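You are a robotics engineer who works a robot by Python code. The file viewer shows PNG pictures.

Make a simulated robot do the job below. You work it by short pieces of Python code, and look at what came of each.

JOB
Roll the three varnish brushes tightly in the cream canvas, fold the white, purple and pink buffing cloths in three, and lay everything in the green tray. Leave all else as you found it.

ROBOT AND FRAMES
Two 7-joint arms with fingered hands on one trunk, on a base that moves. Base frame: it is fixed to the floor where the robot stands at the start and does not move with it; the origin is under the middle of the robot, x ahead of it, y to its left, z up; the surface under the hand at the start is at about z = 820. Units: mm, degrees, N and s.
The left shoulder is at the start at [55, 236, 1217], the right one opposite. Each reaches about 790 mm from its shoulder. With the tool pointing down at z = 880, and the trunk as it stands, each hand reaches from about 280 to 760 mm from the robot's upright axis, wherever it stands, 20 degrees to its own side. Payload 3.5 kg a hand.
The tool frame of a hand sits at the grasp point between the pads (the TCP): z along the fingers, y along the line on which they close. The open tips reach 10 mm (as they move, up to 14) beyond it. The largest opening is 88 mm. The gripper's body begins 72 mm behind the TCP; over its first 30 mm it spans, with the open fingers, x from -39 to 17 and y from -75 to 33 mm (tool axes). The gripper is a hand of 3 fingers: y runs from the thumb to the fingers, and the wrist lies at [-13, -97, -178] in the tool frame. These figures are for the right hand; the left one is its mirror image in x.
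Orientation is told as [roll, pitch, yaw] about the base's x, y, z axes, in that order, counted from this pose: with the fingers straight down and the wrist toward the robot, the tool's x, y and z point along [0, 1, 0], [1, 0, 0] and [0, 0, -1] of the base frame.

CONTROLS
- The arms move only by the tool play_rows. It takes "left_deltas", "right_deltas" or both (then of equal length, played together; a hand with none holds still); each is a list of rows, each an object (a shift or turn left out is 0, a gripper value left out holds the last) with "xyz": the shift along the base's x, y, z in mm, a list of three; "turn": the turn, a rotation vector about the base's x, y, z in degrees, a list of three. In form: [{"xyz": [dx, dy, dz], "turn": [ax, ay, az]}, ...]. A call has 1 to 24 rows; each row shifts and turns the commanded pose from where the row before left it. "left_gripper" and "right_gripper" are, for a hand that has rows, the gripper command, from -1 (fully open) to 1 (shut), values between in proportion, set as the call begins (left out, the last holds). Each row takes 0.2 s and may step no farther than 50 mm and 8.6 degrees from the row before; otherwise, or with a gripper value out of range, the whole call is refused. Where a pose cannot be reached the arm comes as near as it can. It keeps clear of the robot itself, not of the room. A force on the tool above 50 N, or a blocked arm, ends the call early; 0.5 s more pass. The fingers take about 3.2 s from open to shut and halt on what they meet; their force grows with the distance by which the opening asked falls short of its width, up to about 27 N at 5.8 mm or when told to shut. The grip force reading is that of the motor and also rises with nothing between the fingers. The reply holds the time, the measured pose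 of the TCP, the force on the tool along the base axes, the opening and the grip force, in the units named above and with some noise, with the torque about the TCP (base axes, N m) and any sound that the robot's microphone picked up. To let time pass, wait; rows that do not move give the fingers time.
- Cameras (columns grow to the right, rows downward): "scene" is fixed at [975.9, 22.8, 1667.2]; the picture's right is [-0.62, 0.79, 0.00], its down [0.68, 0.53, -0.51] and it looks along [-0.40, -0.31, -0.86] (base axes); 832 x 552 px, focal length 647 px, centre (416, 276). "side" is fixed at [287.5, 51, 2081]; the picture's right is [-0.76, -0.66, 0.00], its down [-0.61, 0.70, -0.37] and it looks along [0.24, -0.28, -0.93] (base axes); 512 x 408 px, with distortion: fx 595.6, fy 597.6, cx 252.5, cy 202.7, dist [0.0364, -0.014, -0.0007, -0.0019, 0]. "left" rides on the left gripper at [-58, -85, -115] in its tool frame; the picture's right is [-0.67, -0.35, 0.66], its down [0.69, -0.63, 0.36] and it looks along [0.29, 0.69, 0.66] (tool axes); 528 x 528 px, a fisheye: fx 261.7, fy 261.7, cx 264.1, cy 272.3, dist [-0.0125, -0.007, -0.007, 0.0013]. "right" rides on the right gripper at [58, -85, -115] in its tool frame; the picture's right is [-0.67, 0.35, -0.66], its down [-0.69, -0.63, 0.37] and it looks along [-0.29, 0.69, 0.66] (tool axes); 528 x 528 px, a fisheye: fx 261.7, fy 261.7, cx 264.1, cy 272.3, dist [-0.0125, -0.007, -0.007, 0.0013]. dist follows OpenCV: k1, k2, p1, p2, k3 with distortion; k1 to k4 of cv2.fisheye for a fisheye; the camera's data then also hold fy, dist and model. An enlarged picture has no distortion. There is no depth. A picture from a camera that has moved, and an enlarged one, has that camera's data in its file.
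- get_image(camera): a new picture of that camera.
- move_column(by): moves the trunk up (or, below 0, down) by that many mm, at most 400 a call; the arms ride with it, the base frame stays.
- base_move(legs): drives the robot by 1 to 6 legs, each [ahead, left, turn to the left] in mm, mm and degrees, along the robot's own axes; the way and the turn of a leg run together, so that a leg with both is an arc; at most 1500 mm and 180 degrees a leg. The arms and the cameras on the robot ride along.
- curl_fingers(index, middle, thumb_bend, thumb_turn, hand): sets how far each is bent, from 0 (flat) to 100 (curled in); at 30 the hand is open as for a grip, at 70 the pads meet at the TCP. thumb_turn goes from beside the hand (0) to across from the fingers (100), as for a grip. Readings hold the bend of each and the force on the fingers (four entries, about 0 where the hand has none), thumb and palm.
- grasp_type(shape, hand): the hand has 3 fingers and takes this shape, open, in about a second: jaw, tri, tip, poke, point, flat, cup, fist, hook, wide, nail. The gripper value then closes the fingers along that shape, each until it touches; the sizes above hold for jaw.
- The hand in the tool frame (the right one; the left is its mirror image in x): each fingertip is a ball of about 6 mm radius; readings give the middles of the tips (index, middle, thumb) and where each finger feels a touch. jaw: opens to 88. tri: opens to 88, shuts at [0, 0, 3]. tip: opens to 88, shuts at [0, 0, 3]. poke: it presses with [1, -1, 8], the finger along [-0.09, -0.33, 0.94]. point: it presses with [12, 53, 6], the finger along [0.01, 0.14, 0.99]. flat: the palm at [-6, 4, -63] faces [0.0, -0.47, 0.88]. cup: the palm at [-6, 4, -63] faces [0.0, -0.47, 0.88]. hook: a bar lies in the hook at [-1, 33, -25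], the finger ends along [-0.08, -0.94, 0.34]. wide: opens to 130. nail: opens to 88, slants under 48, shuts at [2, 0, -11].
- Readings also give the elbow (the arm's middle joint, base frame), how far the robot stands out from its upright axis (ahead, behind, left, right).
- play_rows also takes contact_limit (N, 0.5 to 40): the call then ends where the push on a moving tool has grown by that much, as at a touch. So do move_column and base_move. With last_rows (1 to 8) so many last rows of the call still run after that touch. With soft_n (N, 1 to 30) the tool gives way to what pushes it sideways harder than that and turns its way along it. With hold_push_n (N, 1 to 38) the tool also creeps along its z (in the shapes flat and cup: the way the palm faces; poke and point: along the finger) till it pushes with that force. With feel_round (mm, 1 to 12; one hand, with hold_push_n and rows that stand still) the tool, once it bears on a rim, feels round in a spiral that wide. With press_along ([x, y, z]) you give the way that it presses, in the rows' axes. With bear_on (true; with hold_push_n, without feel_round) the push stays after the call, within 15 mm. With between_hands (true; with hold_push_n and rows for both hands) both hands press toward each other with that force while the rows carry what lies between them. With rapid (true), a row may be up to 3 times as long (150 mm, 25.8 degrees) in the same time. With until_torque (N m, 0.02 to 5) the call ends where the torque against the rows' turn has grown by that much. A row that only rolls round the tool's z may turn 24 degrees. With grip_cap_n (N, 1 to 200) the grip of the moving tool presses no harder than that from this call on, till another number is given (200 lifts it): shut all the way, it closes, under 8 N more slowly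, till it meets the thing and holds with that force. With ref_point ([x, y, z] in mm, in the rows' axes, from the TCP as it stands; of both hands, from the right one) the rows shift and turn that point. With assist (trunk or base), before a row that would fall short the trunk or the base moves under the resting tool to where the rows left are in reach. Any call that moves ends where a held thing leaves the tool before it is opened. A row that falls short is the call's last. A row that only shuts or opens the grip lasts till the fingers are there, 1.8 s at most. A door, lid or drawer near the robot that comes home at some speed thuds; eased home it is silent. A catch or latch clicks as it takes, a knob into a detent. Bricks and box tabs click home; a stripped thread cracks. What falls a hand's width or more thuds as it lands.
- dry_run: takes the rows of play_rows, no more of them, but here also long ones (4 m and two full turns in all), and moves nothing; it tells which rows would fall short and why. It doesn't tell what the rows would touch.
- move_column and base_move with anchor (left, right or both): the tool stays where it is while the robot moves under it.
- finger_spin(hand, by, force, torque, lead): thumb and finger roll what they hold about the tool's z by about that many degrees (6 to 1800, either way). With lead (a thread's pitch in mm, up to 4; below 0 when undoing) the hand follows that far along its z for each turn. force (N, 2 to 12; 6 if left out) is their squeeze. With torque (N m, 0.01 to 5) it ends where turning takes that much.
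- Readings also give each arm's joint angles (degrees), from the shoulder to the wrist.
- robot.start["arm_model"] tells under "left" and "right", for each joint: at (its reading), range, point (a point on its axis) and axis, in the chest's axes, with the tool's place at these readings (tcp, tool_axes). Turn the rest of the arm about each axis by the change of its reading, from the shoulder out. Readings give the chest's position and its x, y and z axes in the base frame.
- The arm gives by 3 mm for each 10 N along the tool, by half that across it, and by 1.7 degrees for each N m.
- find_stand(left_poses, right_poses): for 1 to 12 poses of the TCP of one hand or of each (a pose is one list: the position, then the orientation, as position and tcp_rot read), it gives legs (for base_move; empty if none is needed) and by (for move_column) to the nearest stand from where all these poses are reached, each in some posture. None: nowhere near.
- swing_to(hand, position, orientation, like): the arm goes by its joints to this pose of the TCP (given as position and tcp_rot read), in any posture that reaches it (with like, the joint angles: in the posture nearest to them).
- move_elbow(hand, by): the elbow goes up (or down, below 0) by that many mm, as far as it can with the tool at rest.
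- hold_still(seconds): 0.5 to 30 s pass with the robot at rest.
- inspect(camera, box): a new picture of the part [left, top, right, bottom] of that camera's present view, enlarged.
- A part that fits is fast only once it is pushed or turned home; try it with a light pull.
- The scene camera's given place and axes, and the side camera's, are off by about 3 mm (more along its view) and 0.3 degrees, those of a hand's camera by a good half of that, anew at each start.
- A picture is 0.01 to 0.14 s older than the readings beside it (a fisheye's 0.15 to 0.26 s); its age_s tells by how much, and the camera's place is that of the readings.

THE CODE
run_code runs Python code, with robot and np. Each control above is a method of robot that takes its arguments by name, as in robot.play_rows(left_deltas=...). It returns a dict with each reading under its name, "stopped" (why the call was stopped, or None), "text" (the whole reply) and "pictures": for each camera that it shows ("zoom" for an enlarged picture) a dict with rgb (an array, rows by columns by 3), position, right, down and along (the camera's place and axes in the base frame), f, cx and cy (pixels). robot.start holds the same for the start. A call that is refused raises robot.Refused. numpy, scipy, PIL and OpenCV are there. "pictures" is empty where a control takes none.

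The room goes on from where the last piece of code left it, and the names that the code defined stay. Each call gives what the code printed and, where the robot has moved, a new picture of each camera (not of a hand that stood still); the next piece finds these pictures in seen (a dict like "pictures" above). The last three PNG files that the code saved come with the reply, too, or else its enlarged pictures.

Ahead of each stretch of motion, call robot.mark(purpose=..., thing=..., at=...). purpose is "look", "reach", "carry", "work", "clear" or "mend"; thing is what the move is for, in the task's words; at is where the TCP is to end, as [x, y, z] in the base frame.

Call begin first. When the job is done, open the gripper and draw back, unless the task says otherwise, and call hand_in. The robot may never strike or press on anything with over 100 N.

Request:
begin()

```text
The code runs in /workdir/runs/start0.
t: 0.0
left_position: [561.5, -7.3, 1143.7]
left_tcp_rot: [-0.2, 0.1, -0.1]
left_wrist_force: [0.0, 0.0, 0.0]
left_torque: [0.0, 0.0, 0.0]
left_width: 87.6
left_finger_force: 0.1
left_shape: jaw
left_bend: [30.0, 30.0, 30.0, 97.0]
left_finger forces: [0.1, 0.0, 0.0, 0.0, 0.1, 0.0]
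left_fingertips: [[-5.3, 48.7, 1.7], [8.9, 51.3, 3.3], [-0.2, -50.0, 1.1]]
left_joint angles: [78.3, 10.9, -26.2, 82.8, 78.6, -141.9, 102.1]
left_elbow: [347.0, 202.0, 1146.0]
right_position: [315.2, -363.5, 1003.3]
right_tcp_rot: [0.3, 0.3, 0.1]
right_wrist_force: [0.0, 0.0, 0.0]
right_torque: [0.0, 0.0, 0.0]
right_width: 87.6
right_finger_force: 0.0
right_shape: jaw
right_bend: [30.0, 30.0, 30.0, 97.0]
right_finger forces: [0.0, 0.0, 0.0, 0.0, 0.1, 0.0]
right_fingertips: [[5.6, 48.9, 1.9], [-8.6, 49.1, 2.6], [0.1, -50.4, 1.2]]
right_joint angles: [-32.0, 81.1, 30.8, 144.0, 79.4, -74.6, 67.0]
right_elbow: [-20.0, -538.0, 1183.0]
trunk travel left (down, up): [-281.0, 174.0]
robot x, y, heading: [-0.5, -3.1, -0.0]
stands out: [630.0, 230.0, 300.0, 610.0]
chest position: [-3.0, -2.0, 1205.1]
chest axes: [[0.9965, 0.0001, -0.0834], [0.0, 1.0, 0.0016], [0.0834, -0.0016, 0.9965]]
at 0 s; pictures: scene, right, left, side
```

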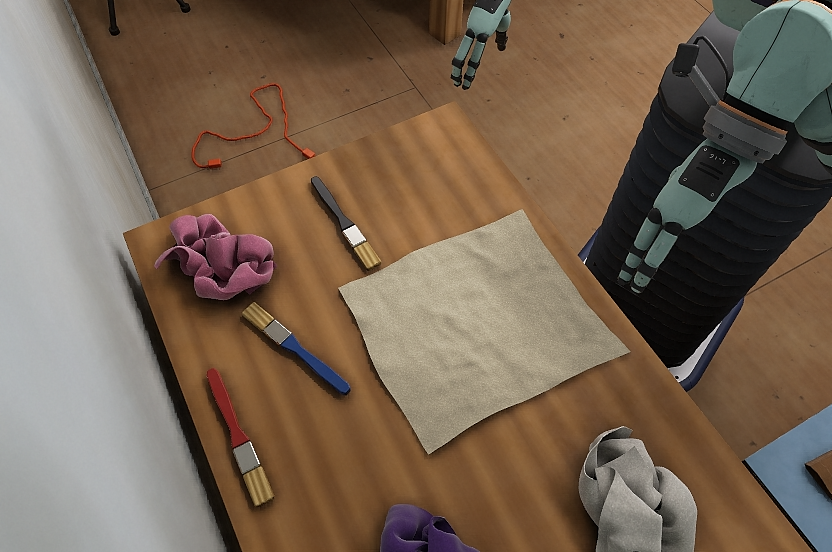

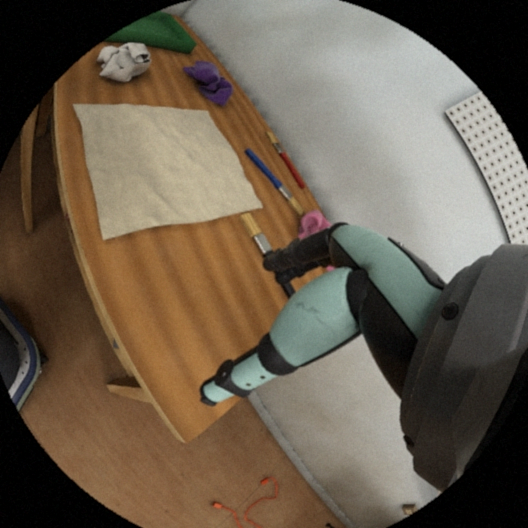

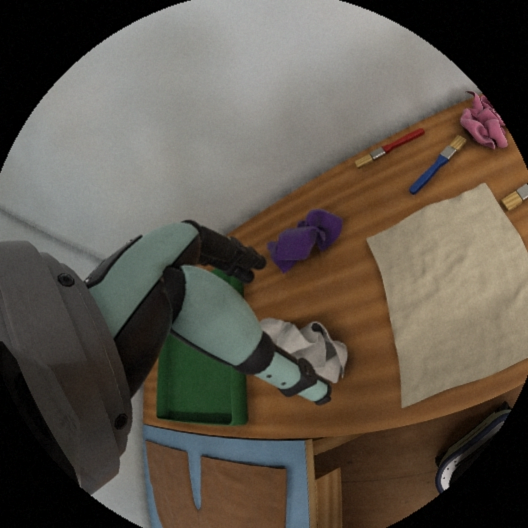

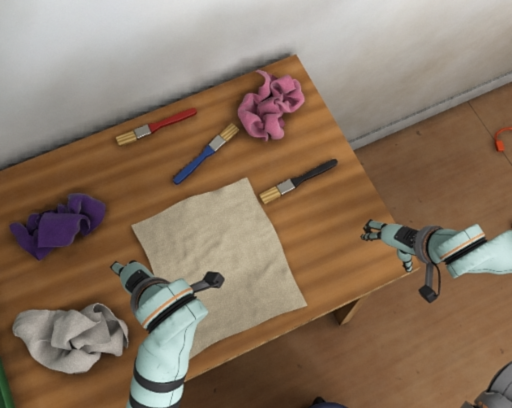

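```python
import numpy as np, cv2, json
from PIL import Image
print(robot.start.keys())
for k,p in robot.start['pictures'].items():
    print(k,{a:(b if a!='rgb' else b.shape) for a,b in p.items()})
print(robot.start['arm_model'])
import os; print(os.getcwd(), os.listdir('.'))
```

```text
dict_keys(['stopped', 'text', 't', 'left_position', 'left_tcp_rot', 'left_wrist_force', 'left_torque', 'left_width', 'left_finger_force', 'left_shape', 'left_bend', 'left_finger forces', 'left_fingertips', 'left_joint angles', 'left_elbow', 'right_position', 'right_tcp_rot', 'right_wrist_force', 'right_torque', 'right_width', 'right_finger_force', 'right_shape', 'right_bend', 'right_finger forces', 'right_fingertips', 'right_joint angles', 'right_elbow', 'trunk travel left (down, up)', 'robot x, y, heading', 'stands out', 'chest position', 'chest axes', 'pictures', 'arm_model'])
scene {'position': array([ 975.9,   22.8, 1667.2]), 'right': array([-0.6152,  0.7883,  0.    ]), 'down': array([ 0.6775,  0.5287, -0.5113]), 'along': array([-0.4031, -0.3145, -0.8594]), 'f': 646.7, 'cx': 416.0, 'cy': 276.0, 'age_s': 0.098, 'rgb': (552, 832, 3)}
right {'position': array([ 231.5, -306.2, 1119.3]), 'right': array([ 0.351, -0.674,  0.65 ]), 'down': array([-0.6304, -0.6834, -0.3682]), 'along': array([ 0.6924, -0.2806, -0.6647]), 'f': 261.7, 'cx': 264.1, 'cy': 272.3, 'fy': 261.7, 'dist': array([-0.0125, -0.007 , -0.007 ,  0.0013]), 'model': 'fisheye', 'age_s': 0.234, 'rgb': (528, 528, 3)}
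left {'position': array([ 476.7,  -64.5, 1259.7]), 'right': array([-0.3514, -0.6693, -0.6548]), 'down': array([-0.6279,  0.6873, -0.3654]), 'along': array([ 0.6945,  0.2826, -0.6617]), 'f': 261.7, 'cx': 264.1, 'cy': 272.3, 'fy': 261.7, 'dist': array([-0.0125, -0.007 , -0.007 ,  0.0013]), 'model': 'fisheye', 'age_s': 0.189, 'rgb': (528, 528, 3)}
side {'position': array([ 287.5,   51. , 2081. ]), 'right': array([-0.755 , -0.6557,  0.    ]), 'down': array([-0.6085,  0.7007, -0.3724]), 'along': array([ 0.2442, -0.2812, -0.9281]), 'f': 595.6, 'cx': 252.5, 'cy': 202.7, 'fy': 597.6, 'dist': array([ 0.0364, -0.014 , -0.0007, -0.0019,  0.    ]), 'model': 'radial', 'age_s': 0.091, 'rgb': (408, 512, 3)}
{'left': {'at': [78.35, 10.85, -26.2, 82.79, 78.62, -141.89, 102.06], 'range': [[-66.0, 170.0], [-23.0, 147.0], [-147.0, 147.0], [2.0, 144.0], [-164.0, 164.0], [-164.0, 164.0], [-172.0, 172.0]], 'point': [[37.5, 175.0, 0.8], [56.9, 237.7, 15.9], [144.9, 233.5, -4.2], [354.0, 204.0, -30.3], [404.6, 142.8, 23.6], [453.8, 10.4, 157.2], [490.4, 10.1, 116.1]], 'axis': [[0.0005, -0.9558, -0.294], [0.2001, -0.2879, 0.9365], [-0.9739, 0.0466, 0.2224], [-0.1849, -0.7311, -0.6567], [-0.2531, 0.6811, -0.687], [-0.9643, 0.1825, -0.1919], [-0.6659, 0.0061, 0.746]], 'slides': [False, False, False, False, False, False, False], 'tcp': [565.1, -3.5, -12.0], 'tool_axes': [[0.0027, 1.0, -0.0057], [0.9966, -0.0023, 0.0829], [0.0829, -0.0059, -0.9965]]}, 'right': {'at': [-32.02, 81.07, 30.75, 144.02, 79.39, -74.62, 67.04], 'range': [[-66.0, 170.0], [-23.0, 147.0], [-147.0, 147.0], [2.0, 144.0], [-164.0, 164.0], [-164.0, 164.0], [-172.0, 172.0]], 'point': [[37.4, -171.0, 1.3], [26.8, -237.5, 4.3], [5.8, -325.0, -3.8], [-15.4, -535.9, -22.7], [72.9, -498.7, -17.1], [220.6, -373.2, -2.3], [257.2, -373.2, -43.4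]], 'axis': [[-0.0007, -0.9549, 0.2971], [-0.8489, 0.1576, 0.5045], [-0.2334, -0.9682, -0.0902], [-0.0265, -0.0864, 0.9959], [0.7599, 0.6455, 0.0763], [0.9286, -0.3368, 0.1557], [0.6645, 0.0016, -0.7473]], 'slides': [False, False, False, False, False, False, False], 'tcp': [331.6, -360.2, -171.7], 'tool_axes': [[-0.0013, 1.0, 0.001], [0.9967, 0.0012, 0.0809], [0.0809, 0.0011, -0.9967]]}}
/workdir/runs/start0 ['now.json', '.link', '.new', '.mark', '.shown', 'printed.txt', 'pics']
at 0 s; pictures: none, as the robot has not moved
```

```python
def proj(p,P):
    P=np.asarray(P,float); sh=P.shape[:-1]; P=P.reshape(-1,3)
    d=P-np.asarray(p['position'])
    x=d@np.asarray(p['right']); y=d@np.asarray(p['down']); z=d@np.asarray(p['along'])
    f=p['f']; fy=p.get('fy',f); m=p.get('model')
    if m=='fisheye':
        r=np.hypot(x,y)+1e-9; th=np.arctan2(r,z); k=p['dist']
        td=th*(1+k[0]*th**2+k[1]*th**4+k[2]*th**6+k[3]*th**8)
        u=f*td*x/r+p['cx']; v=fy*td*y/r+p['cy']
        u[th>1.4]=-999
    else:
        a=x/z;b=y/z
        if m=='radial':
            k1,k2,p1,p2,k3=p['dist']; r2=a*a+b*b; q=1+k1*r2+k2*r2**2+k3*r2**3
            a,b=a*q+2*p1*a*b+p2*(r2+2*a*a), b*q+p1*(r2+2*b*b)+2*p2*a*b
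        u=f*a+p['cx']; v=fy*b+p['cy']; u[z<=0]=-999
    return np.stack([u,v],-1).reshape(*sh,2)
def ray(p,uv):
    f=p['f']; fy=p.get('fy',f); m=p.get('model')
    K=np.array([[f,0,p['cx']],[0,fy,p['cy']],[0,0,1.]])
    pt=np.array([[uv]],float)
    if m=='fisheye':
        a=(uv[0]-p['cx'])/f; b=(uv[1]-p['cy'])/fy; td=np.hypot(a,b)+1e-12; th=td; k=p['dist']
        for _ in range(20): th=td/(1+k[0]*th**2+k[1]*th**4+k[2]*th**6+k[3]*th**8)
        d=np.array([np.sin(th)*a/td,np.sin(th)*b/td,np.cos(th)])
    elif m=='radial':
        a,b=cv2.undistortPoints(pt,K,np.array(p['dist']))[0,0]; d=np.array([a,b,1])
    else: d=np.array([(uv[0]-p['cx'])/f,(uv[1]-p['cy'])/fy,1])
    w=d[0]*np.asarray(p['right'])+d[1]*np.asarray(p['down'])+d[2]*np.asarray(p['along'])
    return np.asarray(p['position'],float), w/np.linalg.norm(w)
def onz(p,uv,z):
    o,w=ray(p,uv); return o+w*(z-o[2])/w[2]
def tri(*obs):
    A=np.zeros((3,3));b=np.zeros(3);R=[]
    for p,uv in obs:
        o,w=ray(p,uv); M=np.eye(3)-np.outer(w,w); A+=M;b+=M@o;R.append((o,M))
    X=np.linalg.solve(A,b); return X.round(1),[round(float(np.linalg.norm(M@(X-o))),1) for o,M in R]
def topmap(p,z=820,xr=(250,950),yr=(-450,750),s=1.0,grid=50):
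    # up = +x, left = +y
    xs=np.arange(xr[1],xr[0],-1/s); ys=np.arange(yr[1],yr[0],-1/s)
    Y,X=np.meshgrid(ys,xs); uv=proj(p,np.stack([X,Y,np.full_like(X,z)],-1)).astype(np.float32)
    im=cv2.remap(np.ascontiguousarray(p['rgb']),uv[...,0],uv[...,1],cv2.INTER_CUBIC)
    if grid:
        ov=im.copy()
        for x in range(int(np.ceil(xr[0]/grid))*grid,int(xr[1])+1,grid):
            r=int((xr[1]-x)*s); cv2.line(ov,(0,r),(im.shape[1],r),(0,255,255),1)
        for y in range(int(np.ceil(yr[0]/grid))*grid,int(yr[1])+1,grid):
            c=int((yr[1]-y)*s); cv2.line(ov,(c,0),(c,im.shape[0]),(0,255,255),1)
        im=cv2.addWeighted(ov,0.25,im,0.75,0)
        for x in range(int(np.ceil(xr[0]/grid))*grid,int(xr[1])+1,grid):
            cv2.putText(im,str(x),(2,int((xr[1]-x)*s)+4),0,0.38,(255,255,0),1,cv2.LINE_AA)
        for y in range(int(np.ceil(yr[0]/grid))*grid,int(yr[1])+1,grid):
            cv2.putText(im,str(y),(int((yr[1]-y)*s)-12,12),0,0.38,(255,255,0),1,cv2.LINE_AA)
    return im
def save(im,name): Image.fromarray(im).save(name)
P0=robot.start['pictures']
save(topmap(P0['scene']),'a.png'); save(topmap(P0['side']),'b.png'); save(topmap(P0['left'],xr=(200,950),yr=(-300,950)),'c.png')
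for a,b in [((338,289),(247,178)),((523,210),(306,305)),((429,454),(132,226)),((124,232),(296,55))]:
    print(tri((P0['scene'],a),(P0['side'],b)))
```

```text
(array([ 668.8, -367.5,  820. ]), [1.6, 1.6])
(array([ 378.7, -226.1,  827.5]), [1.2, 1.2])
(array([ 783.5, -108.4,  826.6]), [2.4, 2.4])
(array([ 799.4, -706.3,  817.4]), [0.8, 0.8])
at 0 s; pictures: a.png, b.png, c.png
```

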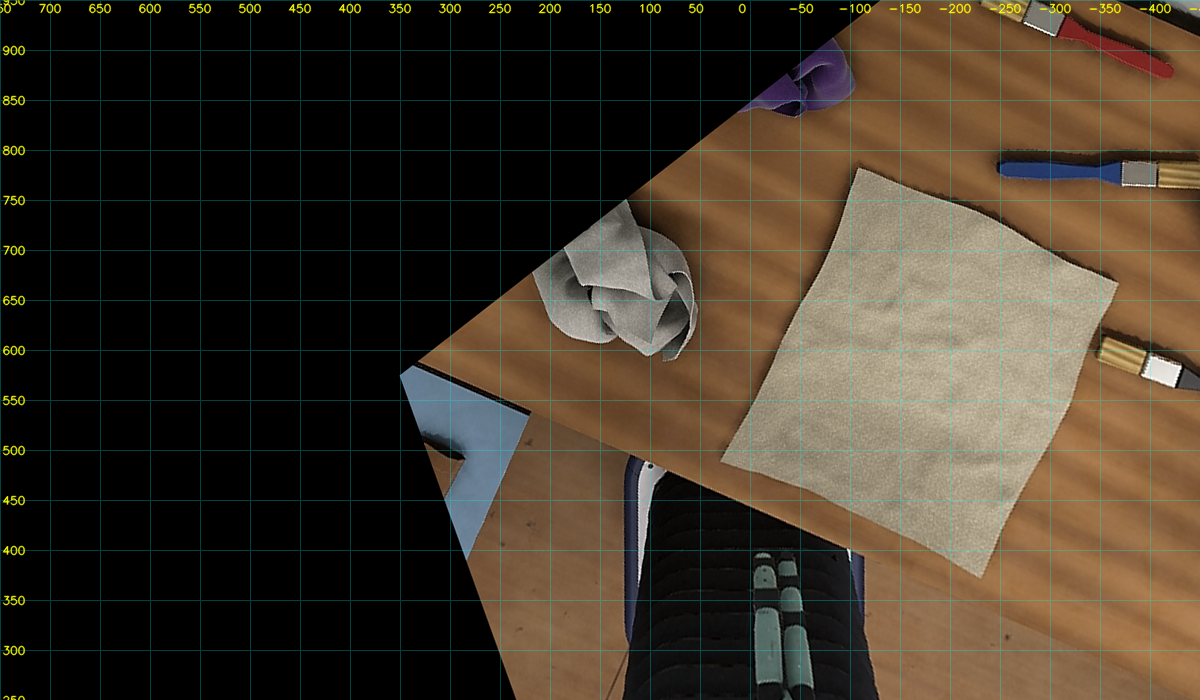

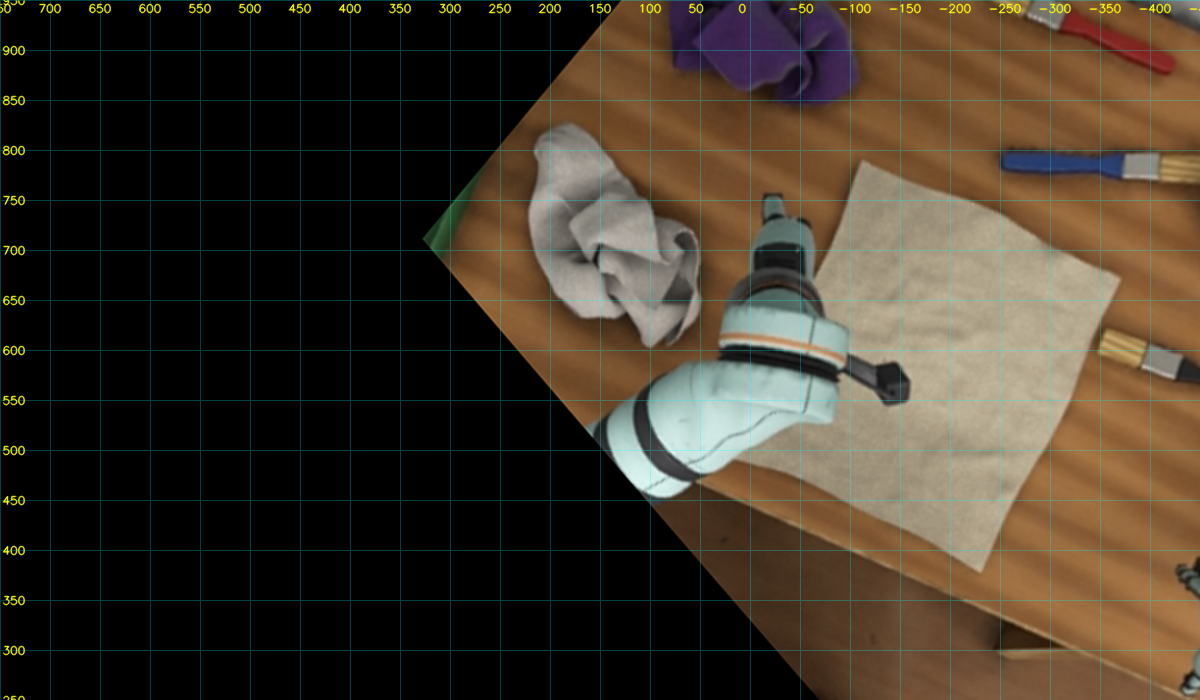

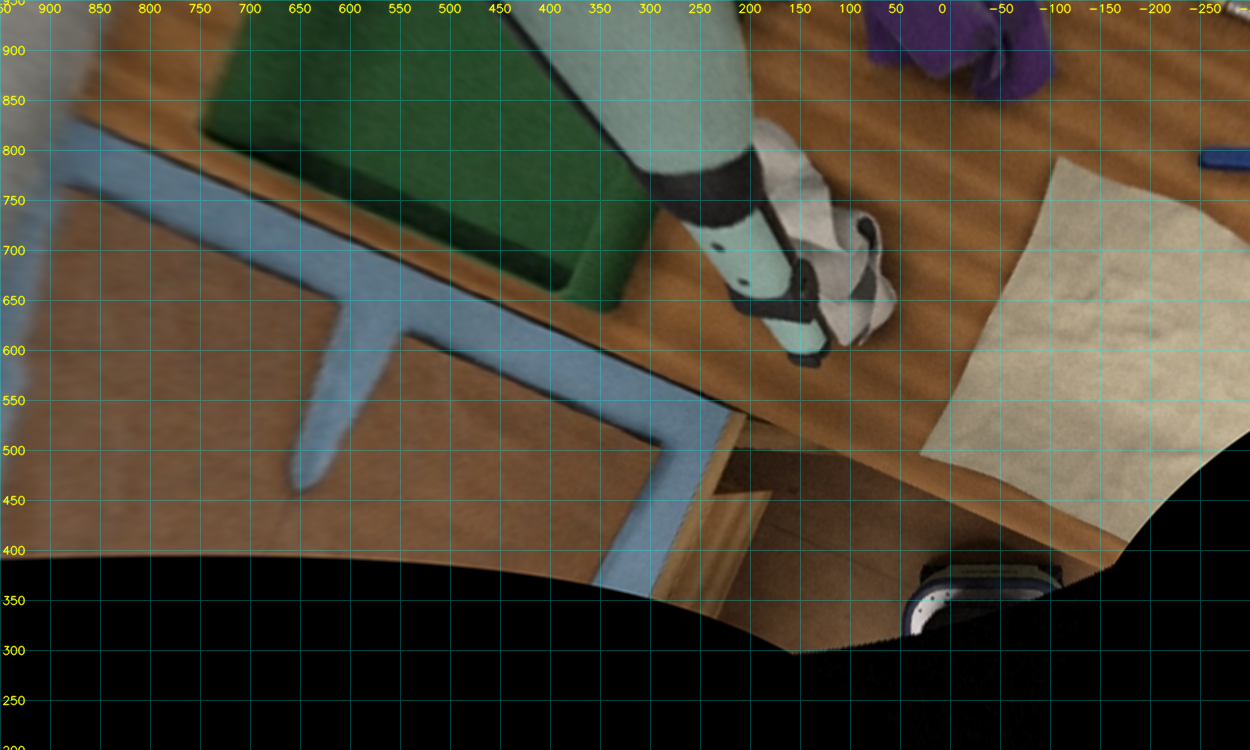

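```python
TH=np.radians(-23.4)
EU=np.array([np.cos(TH),np.sin(TH),0]); EV=np.array([-np.sin(TH),np.cos(TH),0]); EZ=np.array([0,0,1.])
def T2B(u,v,z=820): return u*EU+v*EV+z*EZ
def B2T(P): P=np.asarray(P,float); return np.array([P@EU,P@EV,P[2]])
def tmap(p,z=820,ur=(350,1100),vr=(-400,1100),s=1.0,grid=50,alpha=0.22):
    us=np.arange(ur[1],ur[0],-1/s); vs=np.arange(vr[1],vr[0],-1/s)
    V,U=np.meshgrid(vs,us); P=U[...,None]*EU+V[...,None]*EV+z*EZ
    uv=proj(p,P).astype(np.float32)
    im=cv2.remap(np.ascontiguousarray(p['rgb']),uv[...,0],uv[...,1],cv2.INTER_CUBIC)
    if grid:
        ov=im.copy()
        gu=range(int(np.ceil(ur[0]/grid))*grid,int(ur[1])+1,grid); gv=range(int(np.ceil(vr[0]/grid))*grid,int(vr[1])+1,grid)
        for x in gu: r=int(round((ur[1]-x)*s)); cv2.line(ov,(0,r),(im.shape[1],r),(0,255,255),1)
        for y in gv: c=int(round((vr[1]-y)*s)); cv2.line(ov,(c,0),(c,im.shape[0]),(0,255,255),1)
        im=cv2.addWeighted(ov,alpha,im,1-alpha,0)
        for x in gu: cv2.putText(im,str(x),(2,int((ur[1]-x)*s)+4),0,0.38,(255,255,0),1,cv2.LINE_AA)
        for y in gv: cv2.putText(im,str(y),(int((vr[1]-y)*s)-12,12),0,0.38,(255,255,0),1,cv2.LINE_AA)
    return im
save(tmap(P0['scene'],vr=(-400,650),s=1.2),'a.png'); save(tmap(P0['side'],vr=(-400,650),s=1.2),'b.png'); save(tmap(P0['left'],ur=(100,1100),vr=(-400,1200),s=0.8),'c.png')
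```

```text
at 0 s; pictures: a.png, b.png, c.png
```

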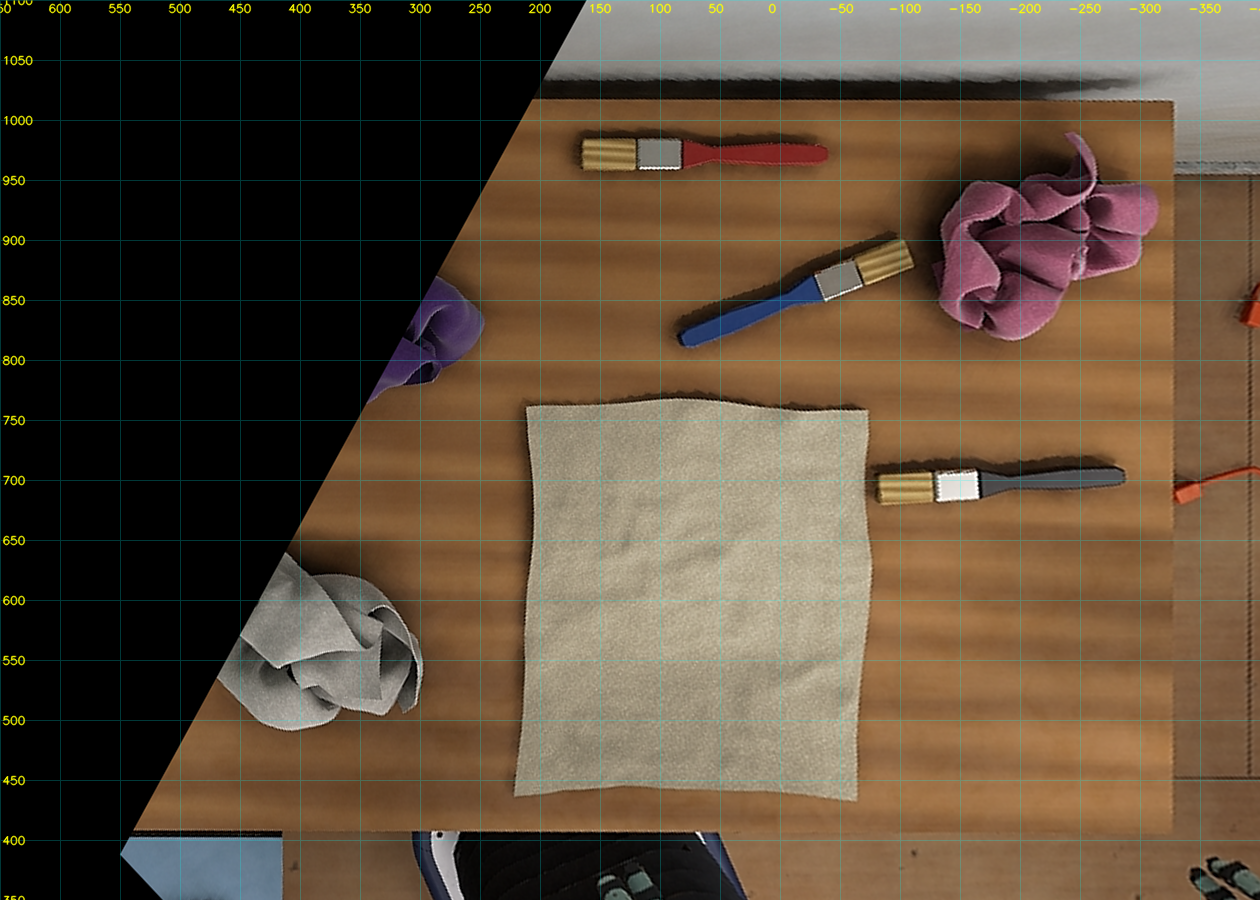

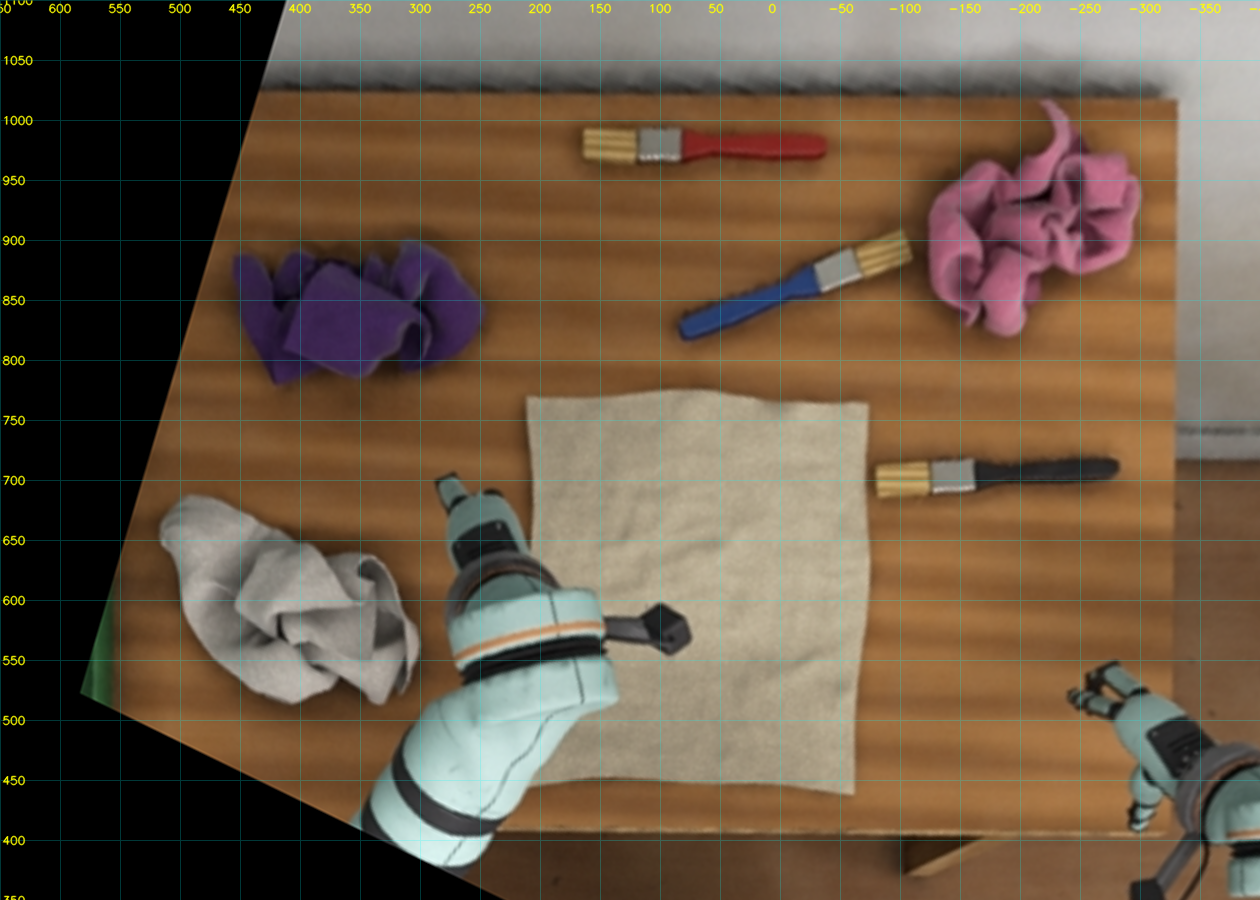

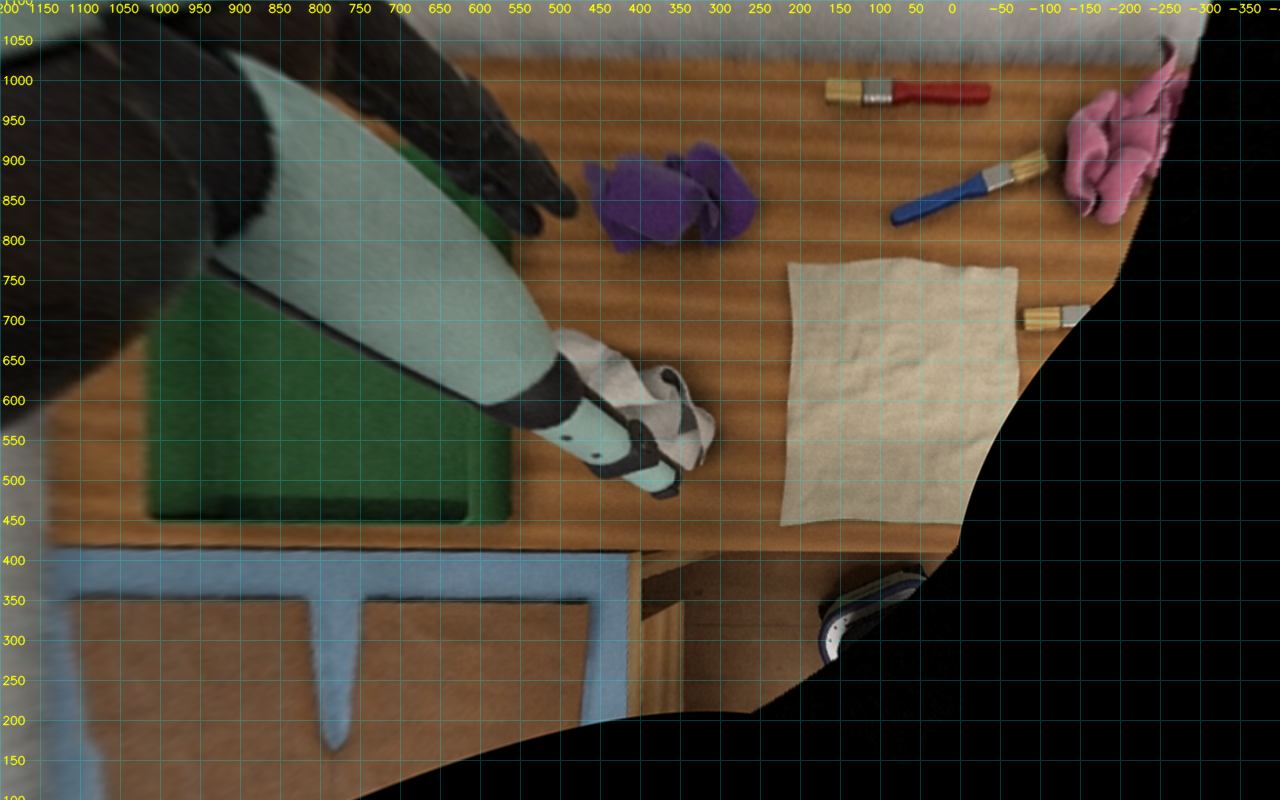

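```python
def zoom(cam,box,name=None):
    r=robot.inspect(camera=cam,box=[int(b) for b in box]); p=r['pictures']['zoom']
    if name: save(p['rgb'],name)
    return p
z1=zoom('scene',[140,160,400,340],'a.png'); z2=zoom('side',[0,170,170,408],'b.png'); z3=zoom('right',[60,0,260,130],'c.png')
print({a:(b if a!='rgb' else b.shape) for a,b in z3.items()})
```

```text
{'position': array([ 231.5, -306.2, 1119.3]), 'right': array([ 0.351, -0.674,  0.65 ]), 'down': array([-0.6304, -0.6834, -0.3682]), 'along': array([ 0.6924, -0.2806, -0.6647]), 'f': 248.2, 'cx': 532.2, 'cy': 532.2, 'age_s': 0.234, 'rgb': (528, 528, 3)}
at 0 s; pictures: a.png, b.png, c.png
```

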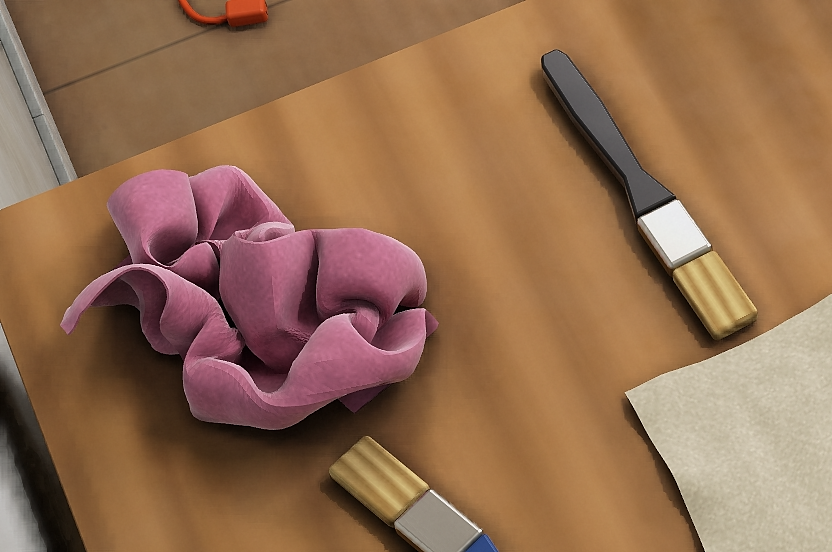

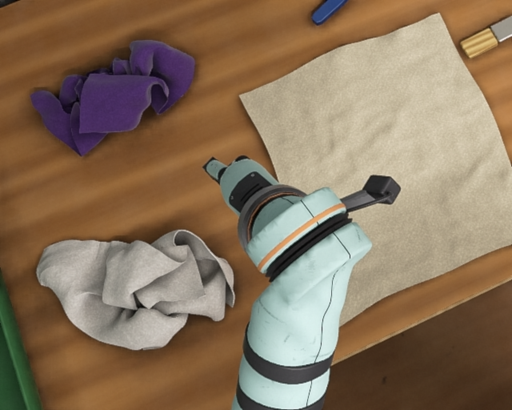

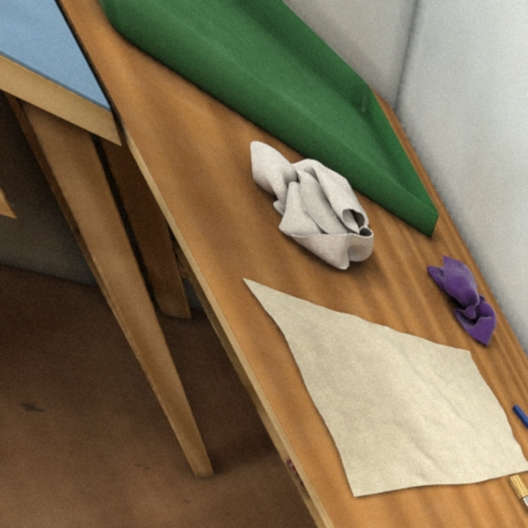

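```python
z4=zoom('left',[130,250,350,470],'a.png'); z5=zoom('scene',[540,150,832,420],'b.png'); z6=zoom('side',[250,300,512,408],'c.png')
def tp(u,v,z,r=0,p=0,y=0): return list(T2B(u,v,z).round(1))+[r,p,y-23.4]
print(robot.find_stand(right_poses=[tp(975,20,830),tp(700,-200,830),tp(470,0,830)]))
print(robot.find_stand(left_poses=[tp(800,700,850),tp(500,700,850)]))
print(robot.find_stand(left_poses=[tp(550,900,860,0,0,45)],right_poses=[tp(550,620,860,0,0,45)]))
```

```text
{'stopped': None, 'text': 'legs: [[225.0, 0.0, 0.0], [0.0, 0.0, 60.0]]\nby: 0.0', 'legs': [[225.0, 0.0, 0.0], [0.0, 0.0, 60.0]], 'by': 0.0, 'pictures': {}}
{'stopped': None, 'text': 'legs: [[300.0, 75.0, 0.0], [0.0, 0.0, -30.0]]\nby: -100.0', 'legs': [[300.0, 75.0, 0.0], [0.0, 0.0, -30.0]], 'by': -100.0, 'pictures': {}}
{'stopped': None, 'text': 'legs: [[225.0, 75.0, 0.0], [0.0, 0.0, 15.0]]\nby: -200.0', 'legs': [[225.0, 75.0, 0.0], [0.0, 0.0, 15.0]], 'by': -200.0, 'pictures': {}}
at 0 s; pictures: scene, side, a.png, b.png, c.png
```

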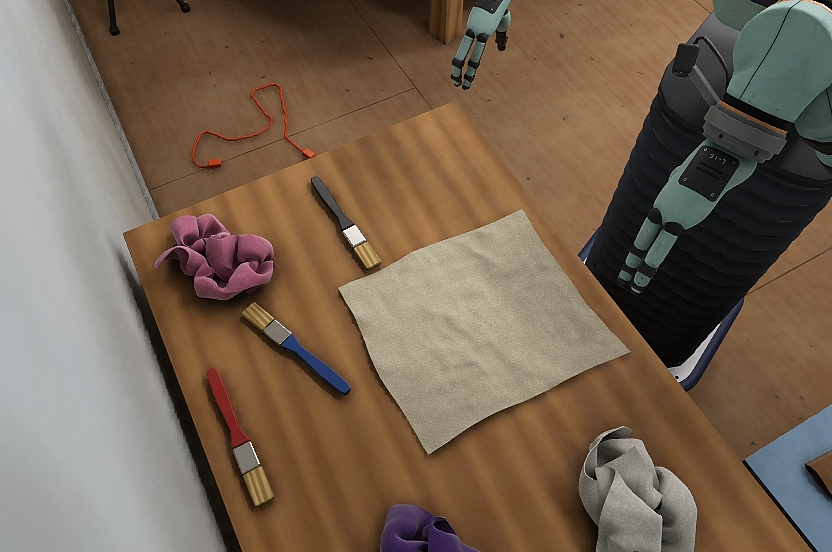

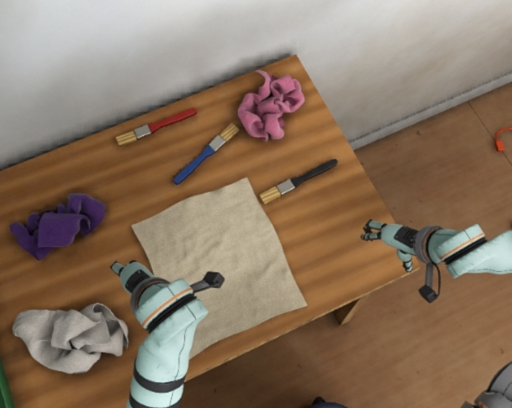

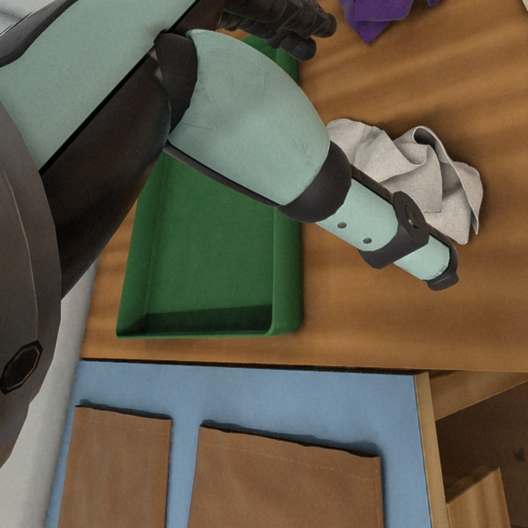

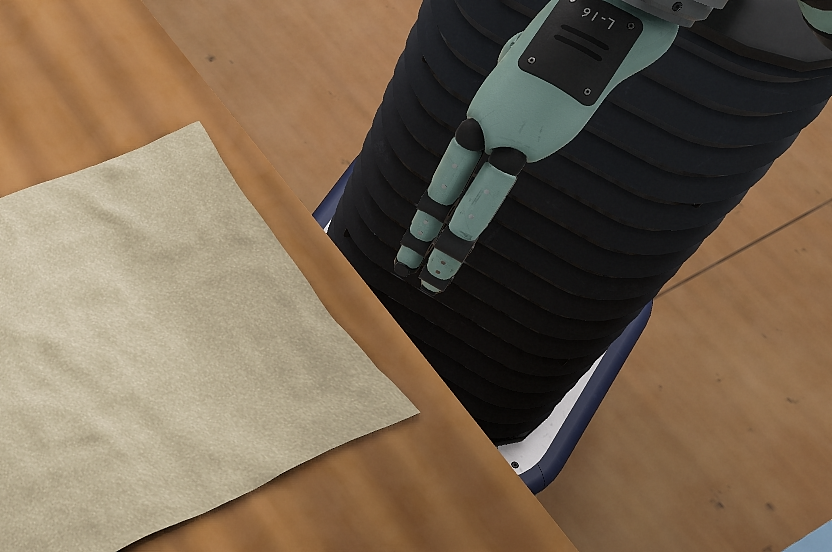

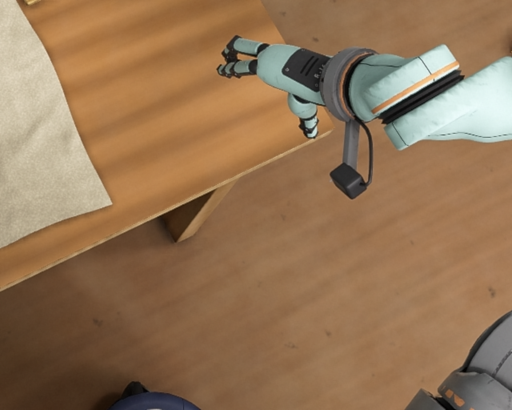

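```python
zr=zoom('scene',[150,340,400,520],'a.png'); zb=zoom('scene',[220,280,390,410],'b.png'); zs=zoom('side',[100,80,350,230],'c.png')
print('tray far right bottom',B2T(onz(z3,(432,236),820)).round(), 'near right bottom',B2T(onz(z4,(302,330),820)).round())
print('table leg foot',B2T(onz(z6,(178,240),0)).round(),'blue leg foot',B2T(onz(z3,(203,475),0)).round(), B2T(onz(z3,(177,318),0)).round())
for z in (100,200,300): print('base front',onz(z6,(150,392),z).round(), onz(z5,(652,300),z).round(), onz(z5,(540,490),z).round())
```

```text
tray far right bottom [871. 583. 820.] near right bottom [447. 561. 820.]
table leg foot [ 455. -281.    0.] blue leg foot [362. 475.   0.] [ 481. 1091.    0.]
base front [ 189. -193.  100.] [-265.  206.  100.] [ 78. 207. 100.]
base front [ 194. -180.  200.] [-186.  194.  200.] [135. 195. 200.]
base front [ 199. -168.  300.] [-107.  182.  300.] [193. 183. 300.]
at 0 s; pictures: a.png, b.png, c.png
```

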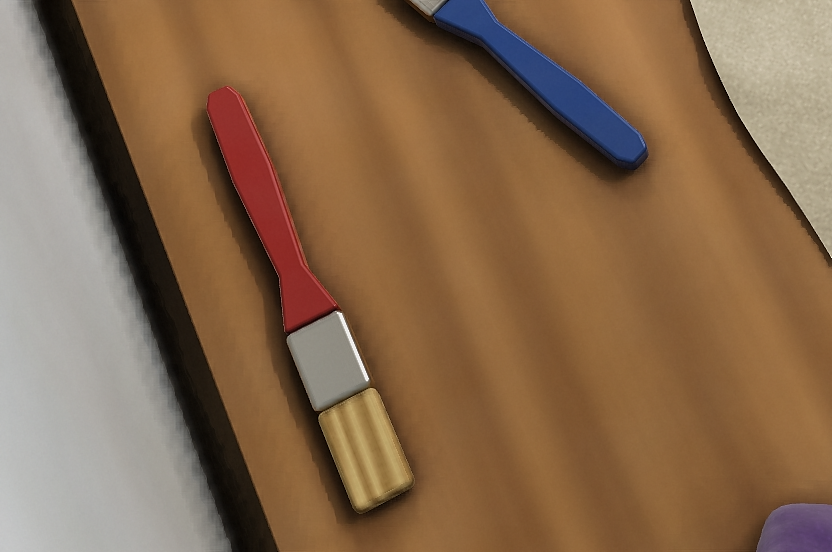

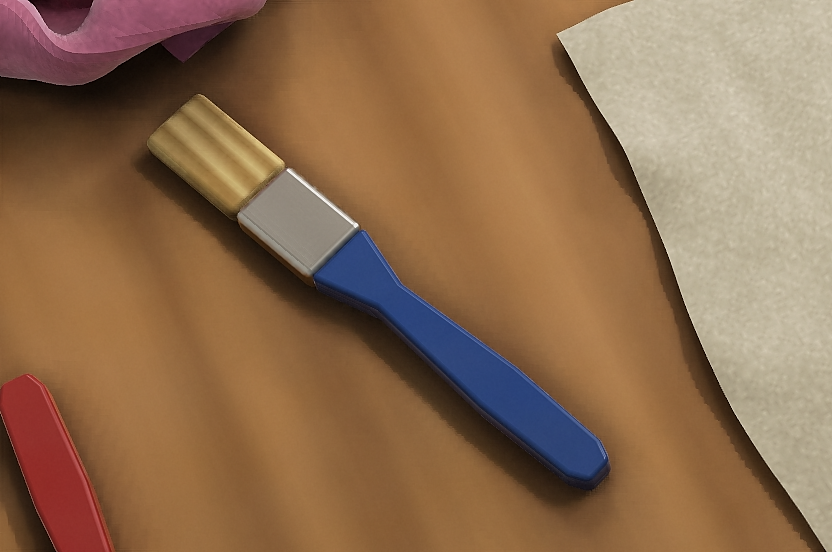

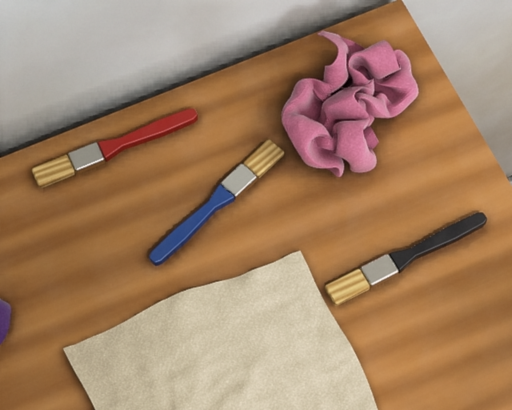

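```python
from scipy.spatial.transform import Rotation as Rot, Slerp
def ttri(*o):
    X,e=tri(*o); return B2T(X).round(1),e
print('red fer',ttri((zr,(328,360)),(zs,(86,156))),'end',ttri((zr,(222,92)),(zs,(195,114))),'tip',ttri((zr,(385,495)),(zs,(35,175))))
print('blue fer',ttri((zb,(298,221)),(zs,(239,179))),'end',ttri((zb,(598,470)),(zs,(154,257))),'tip',ttri((zb,(174,119)),(zs,(276,145))))
print('black fer',ttri((z1,(675,232)),(zs,(380,268))),'end',ttri((z1,(552,54)),(zs,(484,217))),'tip',ttri((z1,(737,325)),(zs,(330,293))))
print('canvas corner',ttri((zb,(557,35)),(zs,(300,251))))
for n,z,uv in (('red',zr,(328,360)),('blue',zb,(298,221)),('black',z1,(675,232))): print(n,B2T(onz(z,uv,831)).round(1))
print('width',np.linalg.norm(onz(zr,(287,335),830)-onz(zr,(342,311),830)))
R0=np.array([[0,1,0],[1,0,0],[0,0,-1.]]).T
THD=np.degrees(TH)
def RT(r=0,p=0,y=0): return Rot.from_euler('xyz',[r,p,y+THD],degrees=True)
S=dict(robot.start)
def upd(r):
    for k,v in r.items():
        if k not in('pictures',): S[k]=v
    return r
def cur(h): return np.array(S[h+'_position'],float), Rot.from_euler('xyz',S[h+'_tcp_rot'],degrees=True)
def W(u,v,z,r=0,p=0,y=0): return T2B(u,v,z),RT(r,p,y)
def toolm(R): return R.as_matrix()@R0
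def curve(start,wps,blend=40,vmax=42,wmax=7.5):
    # dense path with rounded corners; returns positions, rotations, cumulated "rows" cost
    P=[start[0]]+[w[0] for w in wps]; Rs=[start[1]]+[w[1] for w in wps]
    c=[0]
    for i in range(1,len(P)):
        c.append(c[-1]+max(np.linalg.norm(P[i]-P[i-1])/vmax,np.degrees((Rs[i]*Rs[i-1].inv()).magnitude())/wmax,1e-3))
    c=np.array(c); P=np.array(P); sl=Slerp(c,Rot.concatenate(Rs))
    def f(s):
        s=min(max(s,0),c[-1]); p=np.array([np.interp(s,c,P[:,k]) for k in range(3)])
        for i in range(1,len(c)-1):
            la=np.linalg.norm(P[i]-P[i-1]); lb=np.linalg.norm(P[i+1]-P[i])
            if la<1e-6 or lb<1e-6 or blend<=0: continue
            fa=min(0.45,blend/la); fb=min(0.45,blend/lb)
            s0=c[i]-fa*(c[i]-c[i-1]); s1=c[i]+fb*(c[i+1]-c[i])
            if s0<s<s1:
                t=0.5*(s-s0)/(c[i]-s0) if s<c[i] else 0.5+0.5*(s-c[i])/(s1-c[i])
                A=P[i]+(P[i-1]-P[i])*fa; B=P[i]+(P[i+1]-P[i])*fb
                p=(1-t)**2*A+2*t*(1-t)*P[i]+t*t*B
        return p,sl(s)
    return f,c[-1]
def ease(n):
    w=np.ones(n)
    if n>=4: w[0]=0.55; w[-1]=0.4
    if n>=7: w[-2]=0.75
    return np.concatenate([[0],np.cumsum(w)/w.sum()])
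def poses2rows(ps):
    return [{'xyz':[float(x) for x in (b[0]-a[0])],'turn':[float(x) for x in np.degrees((b[1]*a[1].inv()).as_rotvec())]} for a,b in zip(ps[:-1],ps[1:])]
def mkrows(L=None,R=None,n=None,blend=40,vmax=42,wmax=7.5,starts=None):
    fs={}
    for h,w in (('left',L),('right',R)):
        if w is not None: fs[h]=curve((starts or {}).get(h) or cur(h),w if isinstance(w,list) else [w],blend,vmax,wmax)
    need=max(c for f,c in fs.values()); m=max(1,int(np.ceil(need)))
    while np.diff(ease(m)).max()*need>1.05: m+=1
    m=max(m,n or 0)
    return {h+'_deltas':poses2rows([f(t*c) for t in ease(m)]) for h,(f,c) in fs.items()}
def show(r=None):
    for h in('left','right'):
        p,R=cur(h); e=(Rot.from_euler('z',-THD,degrees=True)*R).as_euler('xyz',degrees=True)
        F=np.array(S[h+'_wrist_force'])
        print(h,'T',B2T(p).round(1),'rpy',e.round(1),'F',B2T(F).round(1),'w',S[h+'_width'],'gf',S[h+'_finger_force'])
    if r is not None and r.get('stopped'): print('STOPPED',r['stopped'])
def extra(r):
    keys=('t:','left_','right_','trunk','robot x','stands','chest')
    return [l for l in r['text'].split('\n') if l.strip() and not l.startswith(keys)]
def play(rows,lg=None,rg=None,**kw):
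    n=len(next(iter(rows.values()))); k=int(np.ceil(n/24)); sz=int(np.ceil(n/k)); r=None
    for i in range(0,n,sz):
        a={h:v[i:i+sz] for h,v in rows.items()}
        if lg is not None: a['left_gripper']=lg
        if rg is not None: a['right_gripper']=rg
        r=upd(robot.play_rows(**a,**kw))
        ex=extra(r)
        if ex: print('   >',' | '.join(ex))
        if r['stopped']: break
    return r
def go(L=None,R=None,n=None,lg=None,rg=None,blend=40,vmax=42,wmax=7.5,**kw):
    return play(mkrows(L,R,n,blend,vmax,wmax),lg,rg,**kw)
def dry(L=None,R=None,starts=None,**k):
    a={}
    for h,w in (('left',L),('right',R)):
        if w is not None: a[h+'_deltas']=poses2rows([cur(h)]+(w if isinstance(w,list) else [w]))
    t=robot.dry_run(**a)['text']; print(t); return t
def mark(purpose,thing,w): robot.mark(purpose=purpose,thing=thing,at=[float(round(x,1)) for x in (w[0] if isinstance(w,tuple) else w)])
def G(width): return float(np.clip(1-2*width/88,-1,1))
def base_pose():
    x,y,h=S['robot x, y, heading']; t=B2T([x,y,0]); return t[0],t[1],h-THD
def leg_to(u,v,hd):
    u0,v0,h0=base_pose(); d=np.radians(hd-h0); a=np.radians(h0)+d/2; s=np.sinc(d/2/np.pi)
    du,dv=u-u0,v-v0
    return [float((du*np.cos(a)+dv*np.sin(a))/s),float((-du*np.sin(a)+dv*np.cos(a))/s),float(hd-h0)]
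print(base_pose(),leg_to(150,70,0))
show()
```

```text
red fer (array([972.2, 102.8, 829. ]), [2.7, 2.7]) end (array([970.5, -34.5, 827. ]), [1.9, 1.9]) tip (array([971.8, 165.8, 833. ]), [3.7, 3.7])
blue fer (array([868.5, -44.9, 829. ]), [2.5, 2.5]) end (array([818.6,  83. , 831.1]), [4.2, 4.2]) tip (array([ 891.1, -102.4,  827.4]), [2.4, 2.4])
black fer (array([ 698.4, -140.5,  831.3]), [2.1, 2.1]) end (array([ 705. , -276.8,  829.7]), [0.8, 0.8]) tip (array([695.6, -76.9, 829.9]), [2.6, 2.6])
canvas corner (array([759.4, -71.1, 823. ]), [1.6, 1.6])
red [970.6 105.9 831. ]
blue [867.2 -41.4 831. ]
black [ 697.4 -138.5  831. ]
width 24.243239060423143
(np.float64(0.7722811481258293), np.float64(-3.0436132849377318), np.float64(23.4)) [162.0634733224714, 41.55266997050448, -23.4]
left T [ 518.2  216.3 1143.7] rpy [-0.2  0.1 23.3] F [0. 0. 0.] w 87.6 gf 0.1
right T [ 433.6 -208.4 1003.3] rpy [ 0.3  0.3 23.5] F [0. 0. 0.] w 87.6 gf 0.0
at 0 s; pictures: none, as the robot has not moved
```

```python
def WB(x,y,z,r=0,p=0,yw=0): return np.array([x,y,z],float),Rot.from_euler('xyz',[r,p,yw],degrees=True)
for x,p in ((820,0),(820,-20),(860,0),(860,-20),(890,-20)):
    print('--- left',x,p); dry(L=[WB(x,35,829,0,p,0)])
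for x,p in ((300,0),(330,0),(360,-25),(400,-25),(400,60),(550,60)):
    print('--- right',x,p); dry(R=[WB(x,-80,900,0,p,0),WB(x,-80,835,0,p,0)])
```

```text
--- left 820 0
left hand would fall short: row 1 (row 1: the arm is stretched; short by 183.0 mm and 0.0 degrees; the last pose is in reach with the trunk moved by -250.0 mm; with assist the robot looks for a place from which the rows are in reach)
left fingertips at the last pose, as now bent (base frame): [[868.0, 31.0, 829.0], [869.0, 45.0, 828.0], [769.0, 36.0, 830.0]]
--- left 820 -20
left hand would fall short: row 1 (row 1: the arm is stretched; short by 138.0 mm and 6.0 degrees; the last pose is in reach with the trunk moved by -250.0 mm; with assist the robot looks for a place from which the rows are in reach)
left fingertips at the last pose, as now bent (base frame): [[865.0, 31.0, 846.0], [867.0, 45.0, 845.0], [772.0, 36.0, 813.0]]
--- left 860 0
left hand would fall short: row 1 (row 1: the arm is stretched; short by 227.0 mm and 0.0 degrees; no clear posture reaches the last pose from here; it does with the base 200.0 mm ahead and 0.0 to the left and the trunk moved by -150.0; with assist the robot looks for a place from which the rows are in reach)
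left fingertips at the last pose, as now bent (base frame): [[908.0, 31.0, 829.0], [909.0, 45.0, 828.0], [809.0, 36.0, 830.0]]
--- left 860 -20
left hand would fall short: row 1 (row 1: the arm is stretched; short by 186.0 mm and 9.0 degrees; the last pose is in reach with the trunk moved by -250.0 mm; with assist the robot looks for a place from which the rows are in reach)
left fingertips at the last pose, as now bent (base frame): [[905.0, 31.0, 846.0], [907.0, 45.0, 845.0], [812.0, 36.0, 813.0]]
--- left 890 -20
left hand would fall short: row 1 (row 1: the arm is stretched; short by 220.0 mm and 10.0 degrees; no clear posture reaches the last pose from here; it does with the base 200.0 mm ahead and 0.0 to the left and the trunk moved by -150.0; with assist the robot looks for a place from which the rows are in reach)
left fingertips at the last pose, as now bent (base frame): [[935.0, 31.0, 846.0], [937.0, 45.0, 845.0], [842.0, 36.0, 813.0]]
--- right 300 0
right hand would fall short: row 1, 2 (row 1: joint 1, 4 at its end (1 is at the shoulder); short by 281.0 mm and 0.0 degrees; another posture of the arm reaches the last pose; with assist the robot looks for a place from which the rows are in reach)
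right fingertips at the last pose, as now bent (base frame): [[348.0, -74.0, 835.0], [349.0, -88.0, 834.0], [249.0, -79.0, 836.0]]
--- right 330 0
right hand would fall short: row 1, 2 (row 1: joint 1, 4 at its end (1 is at the shoulder); short by 277.0 mm and 0.0 degrees; another posture of the arm reaches the last pose; with assist the robot looks for a place from which the rows are in reach)
right fingertips at the last pose, as now bent (base frame): [[378.0, -74.0, 835.0], [379.0, -88.0, 834.0], [279.0, -79.0, 836.0]]
--- right 360 -25
right hand would fall short: row 1, 2 (row 1: joint 1, 4 at its end (1 is at the shoulder); short by 285.0 mm and 24.0 degrees; another posture of the arm reaches the last pose; with assist the robot looks for a place from which the rows are in reach)
right fingertips at the last pose, as now bent (base frame): [[404.0, -74.0, 856.0], [405.0, -88.0, 855.0], [314.0, -79.0, 815.0]]
--- right 400 -25
right hand would fall short: row 1, 2 (row 1: joint 1, 4 at its end (1 is at the shoulder); short by 287.0 mm and 24.0 degrees; another posture of the arm reaches the last pose; with assist the robot looks for a place from which the rows are in reach)
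right fingertips at the last pose, as now bent (base frame): [[444.0, -74.0, 856.0], [445.0, -88.0, 855.0], [354.0, -79.0, 815.0]]
--- right 400 60
every row is in reach
right fingertips at the last pose, as now bent (base frame): [[422.0, -74.0, 793.0], [421.0, -88.0, 792.0], [373.0, -79.0, 880.0]]
--- right 550 60
right hand would fall short: row 1, 2 (row 1: the arm is stretched; short by 32.0 mm and 5.0 degrees; the last pose is in reach with the trunk moved by -200.0 mm; with assist the robot looks for a place from which the rows are in reach)
right fingertips at the last pose, as now bent (base frame): [[572.0, -74.0, 793.0], [571.0, -88.0, 792.0], [523.0, -79.0, 880.0]]
at 0 s; pictures: scene, side
```

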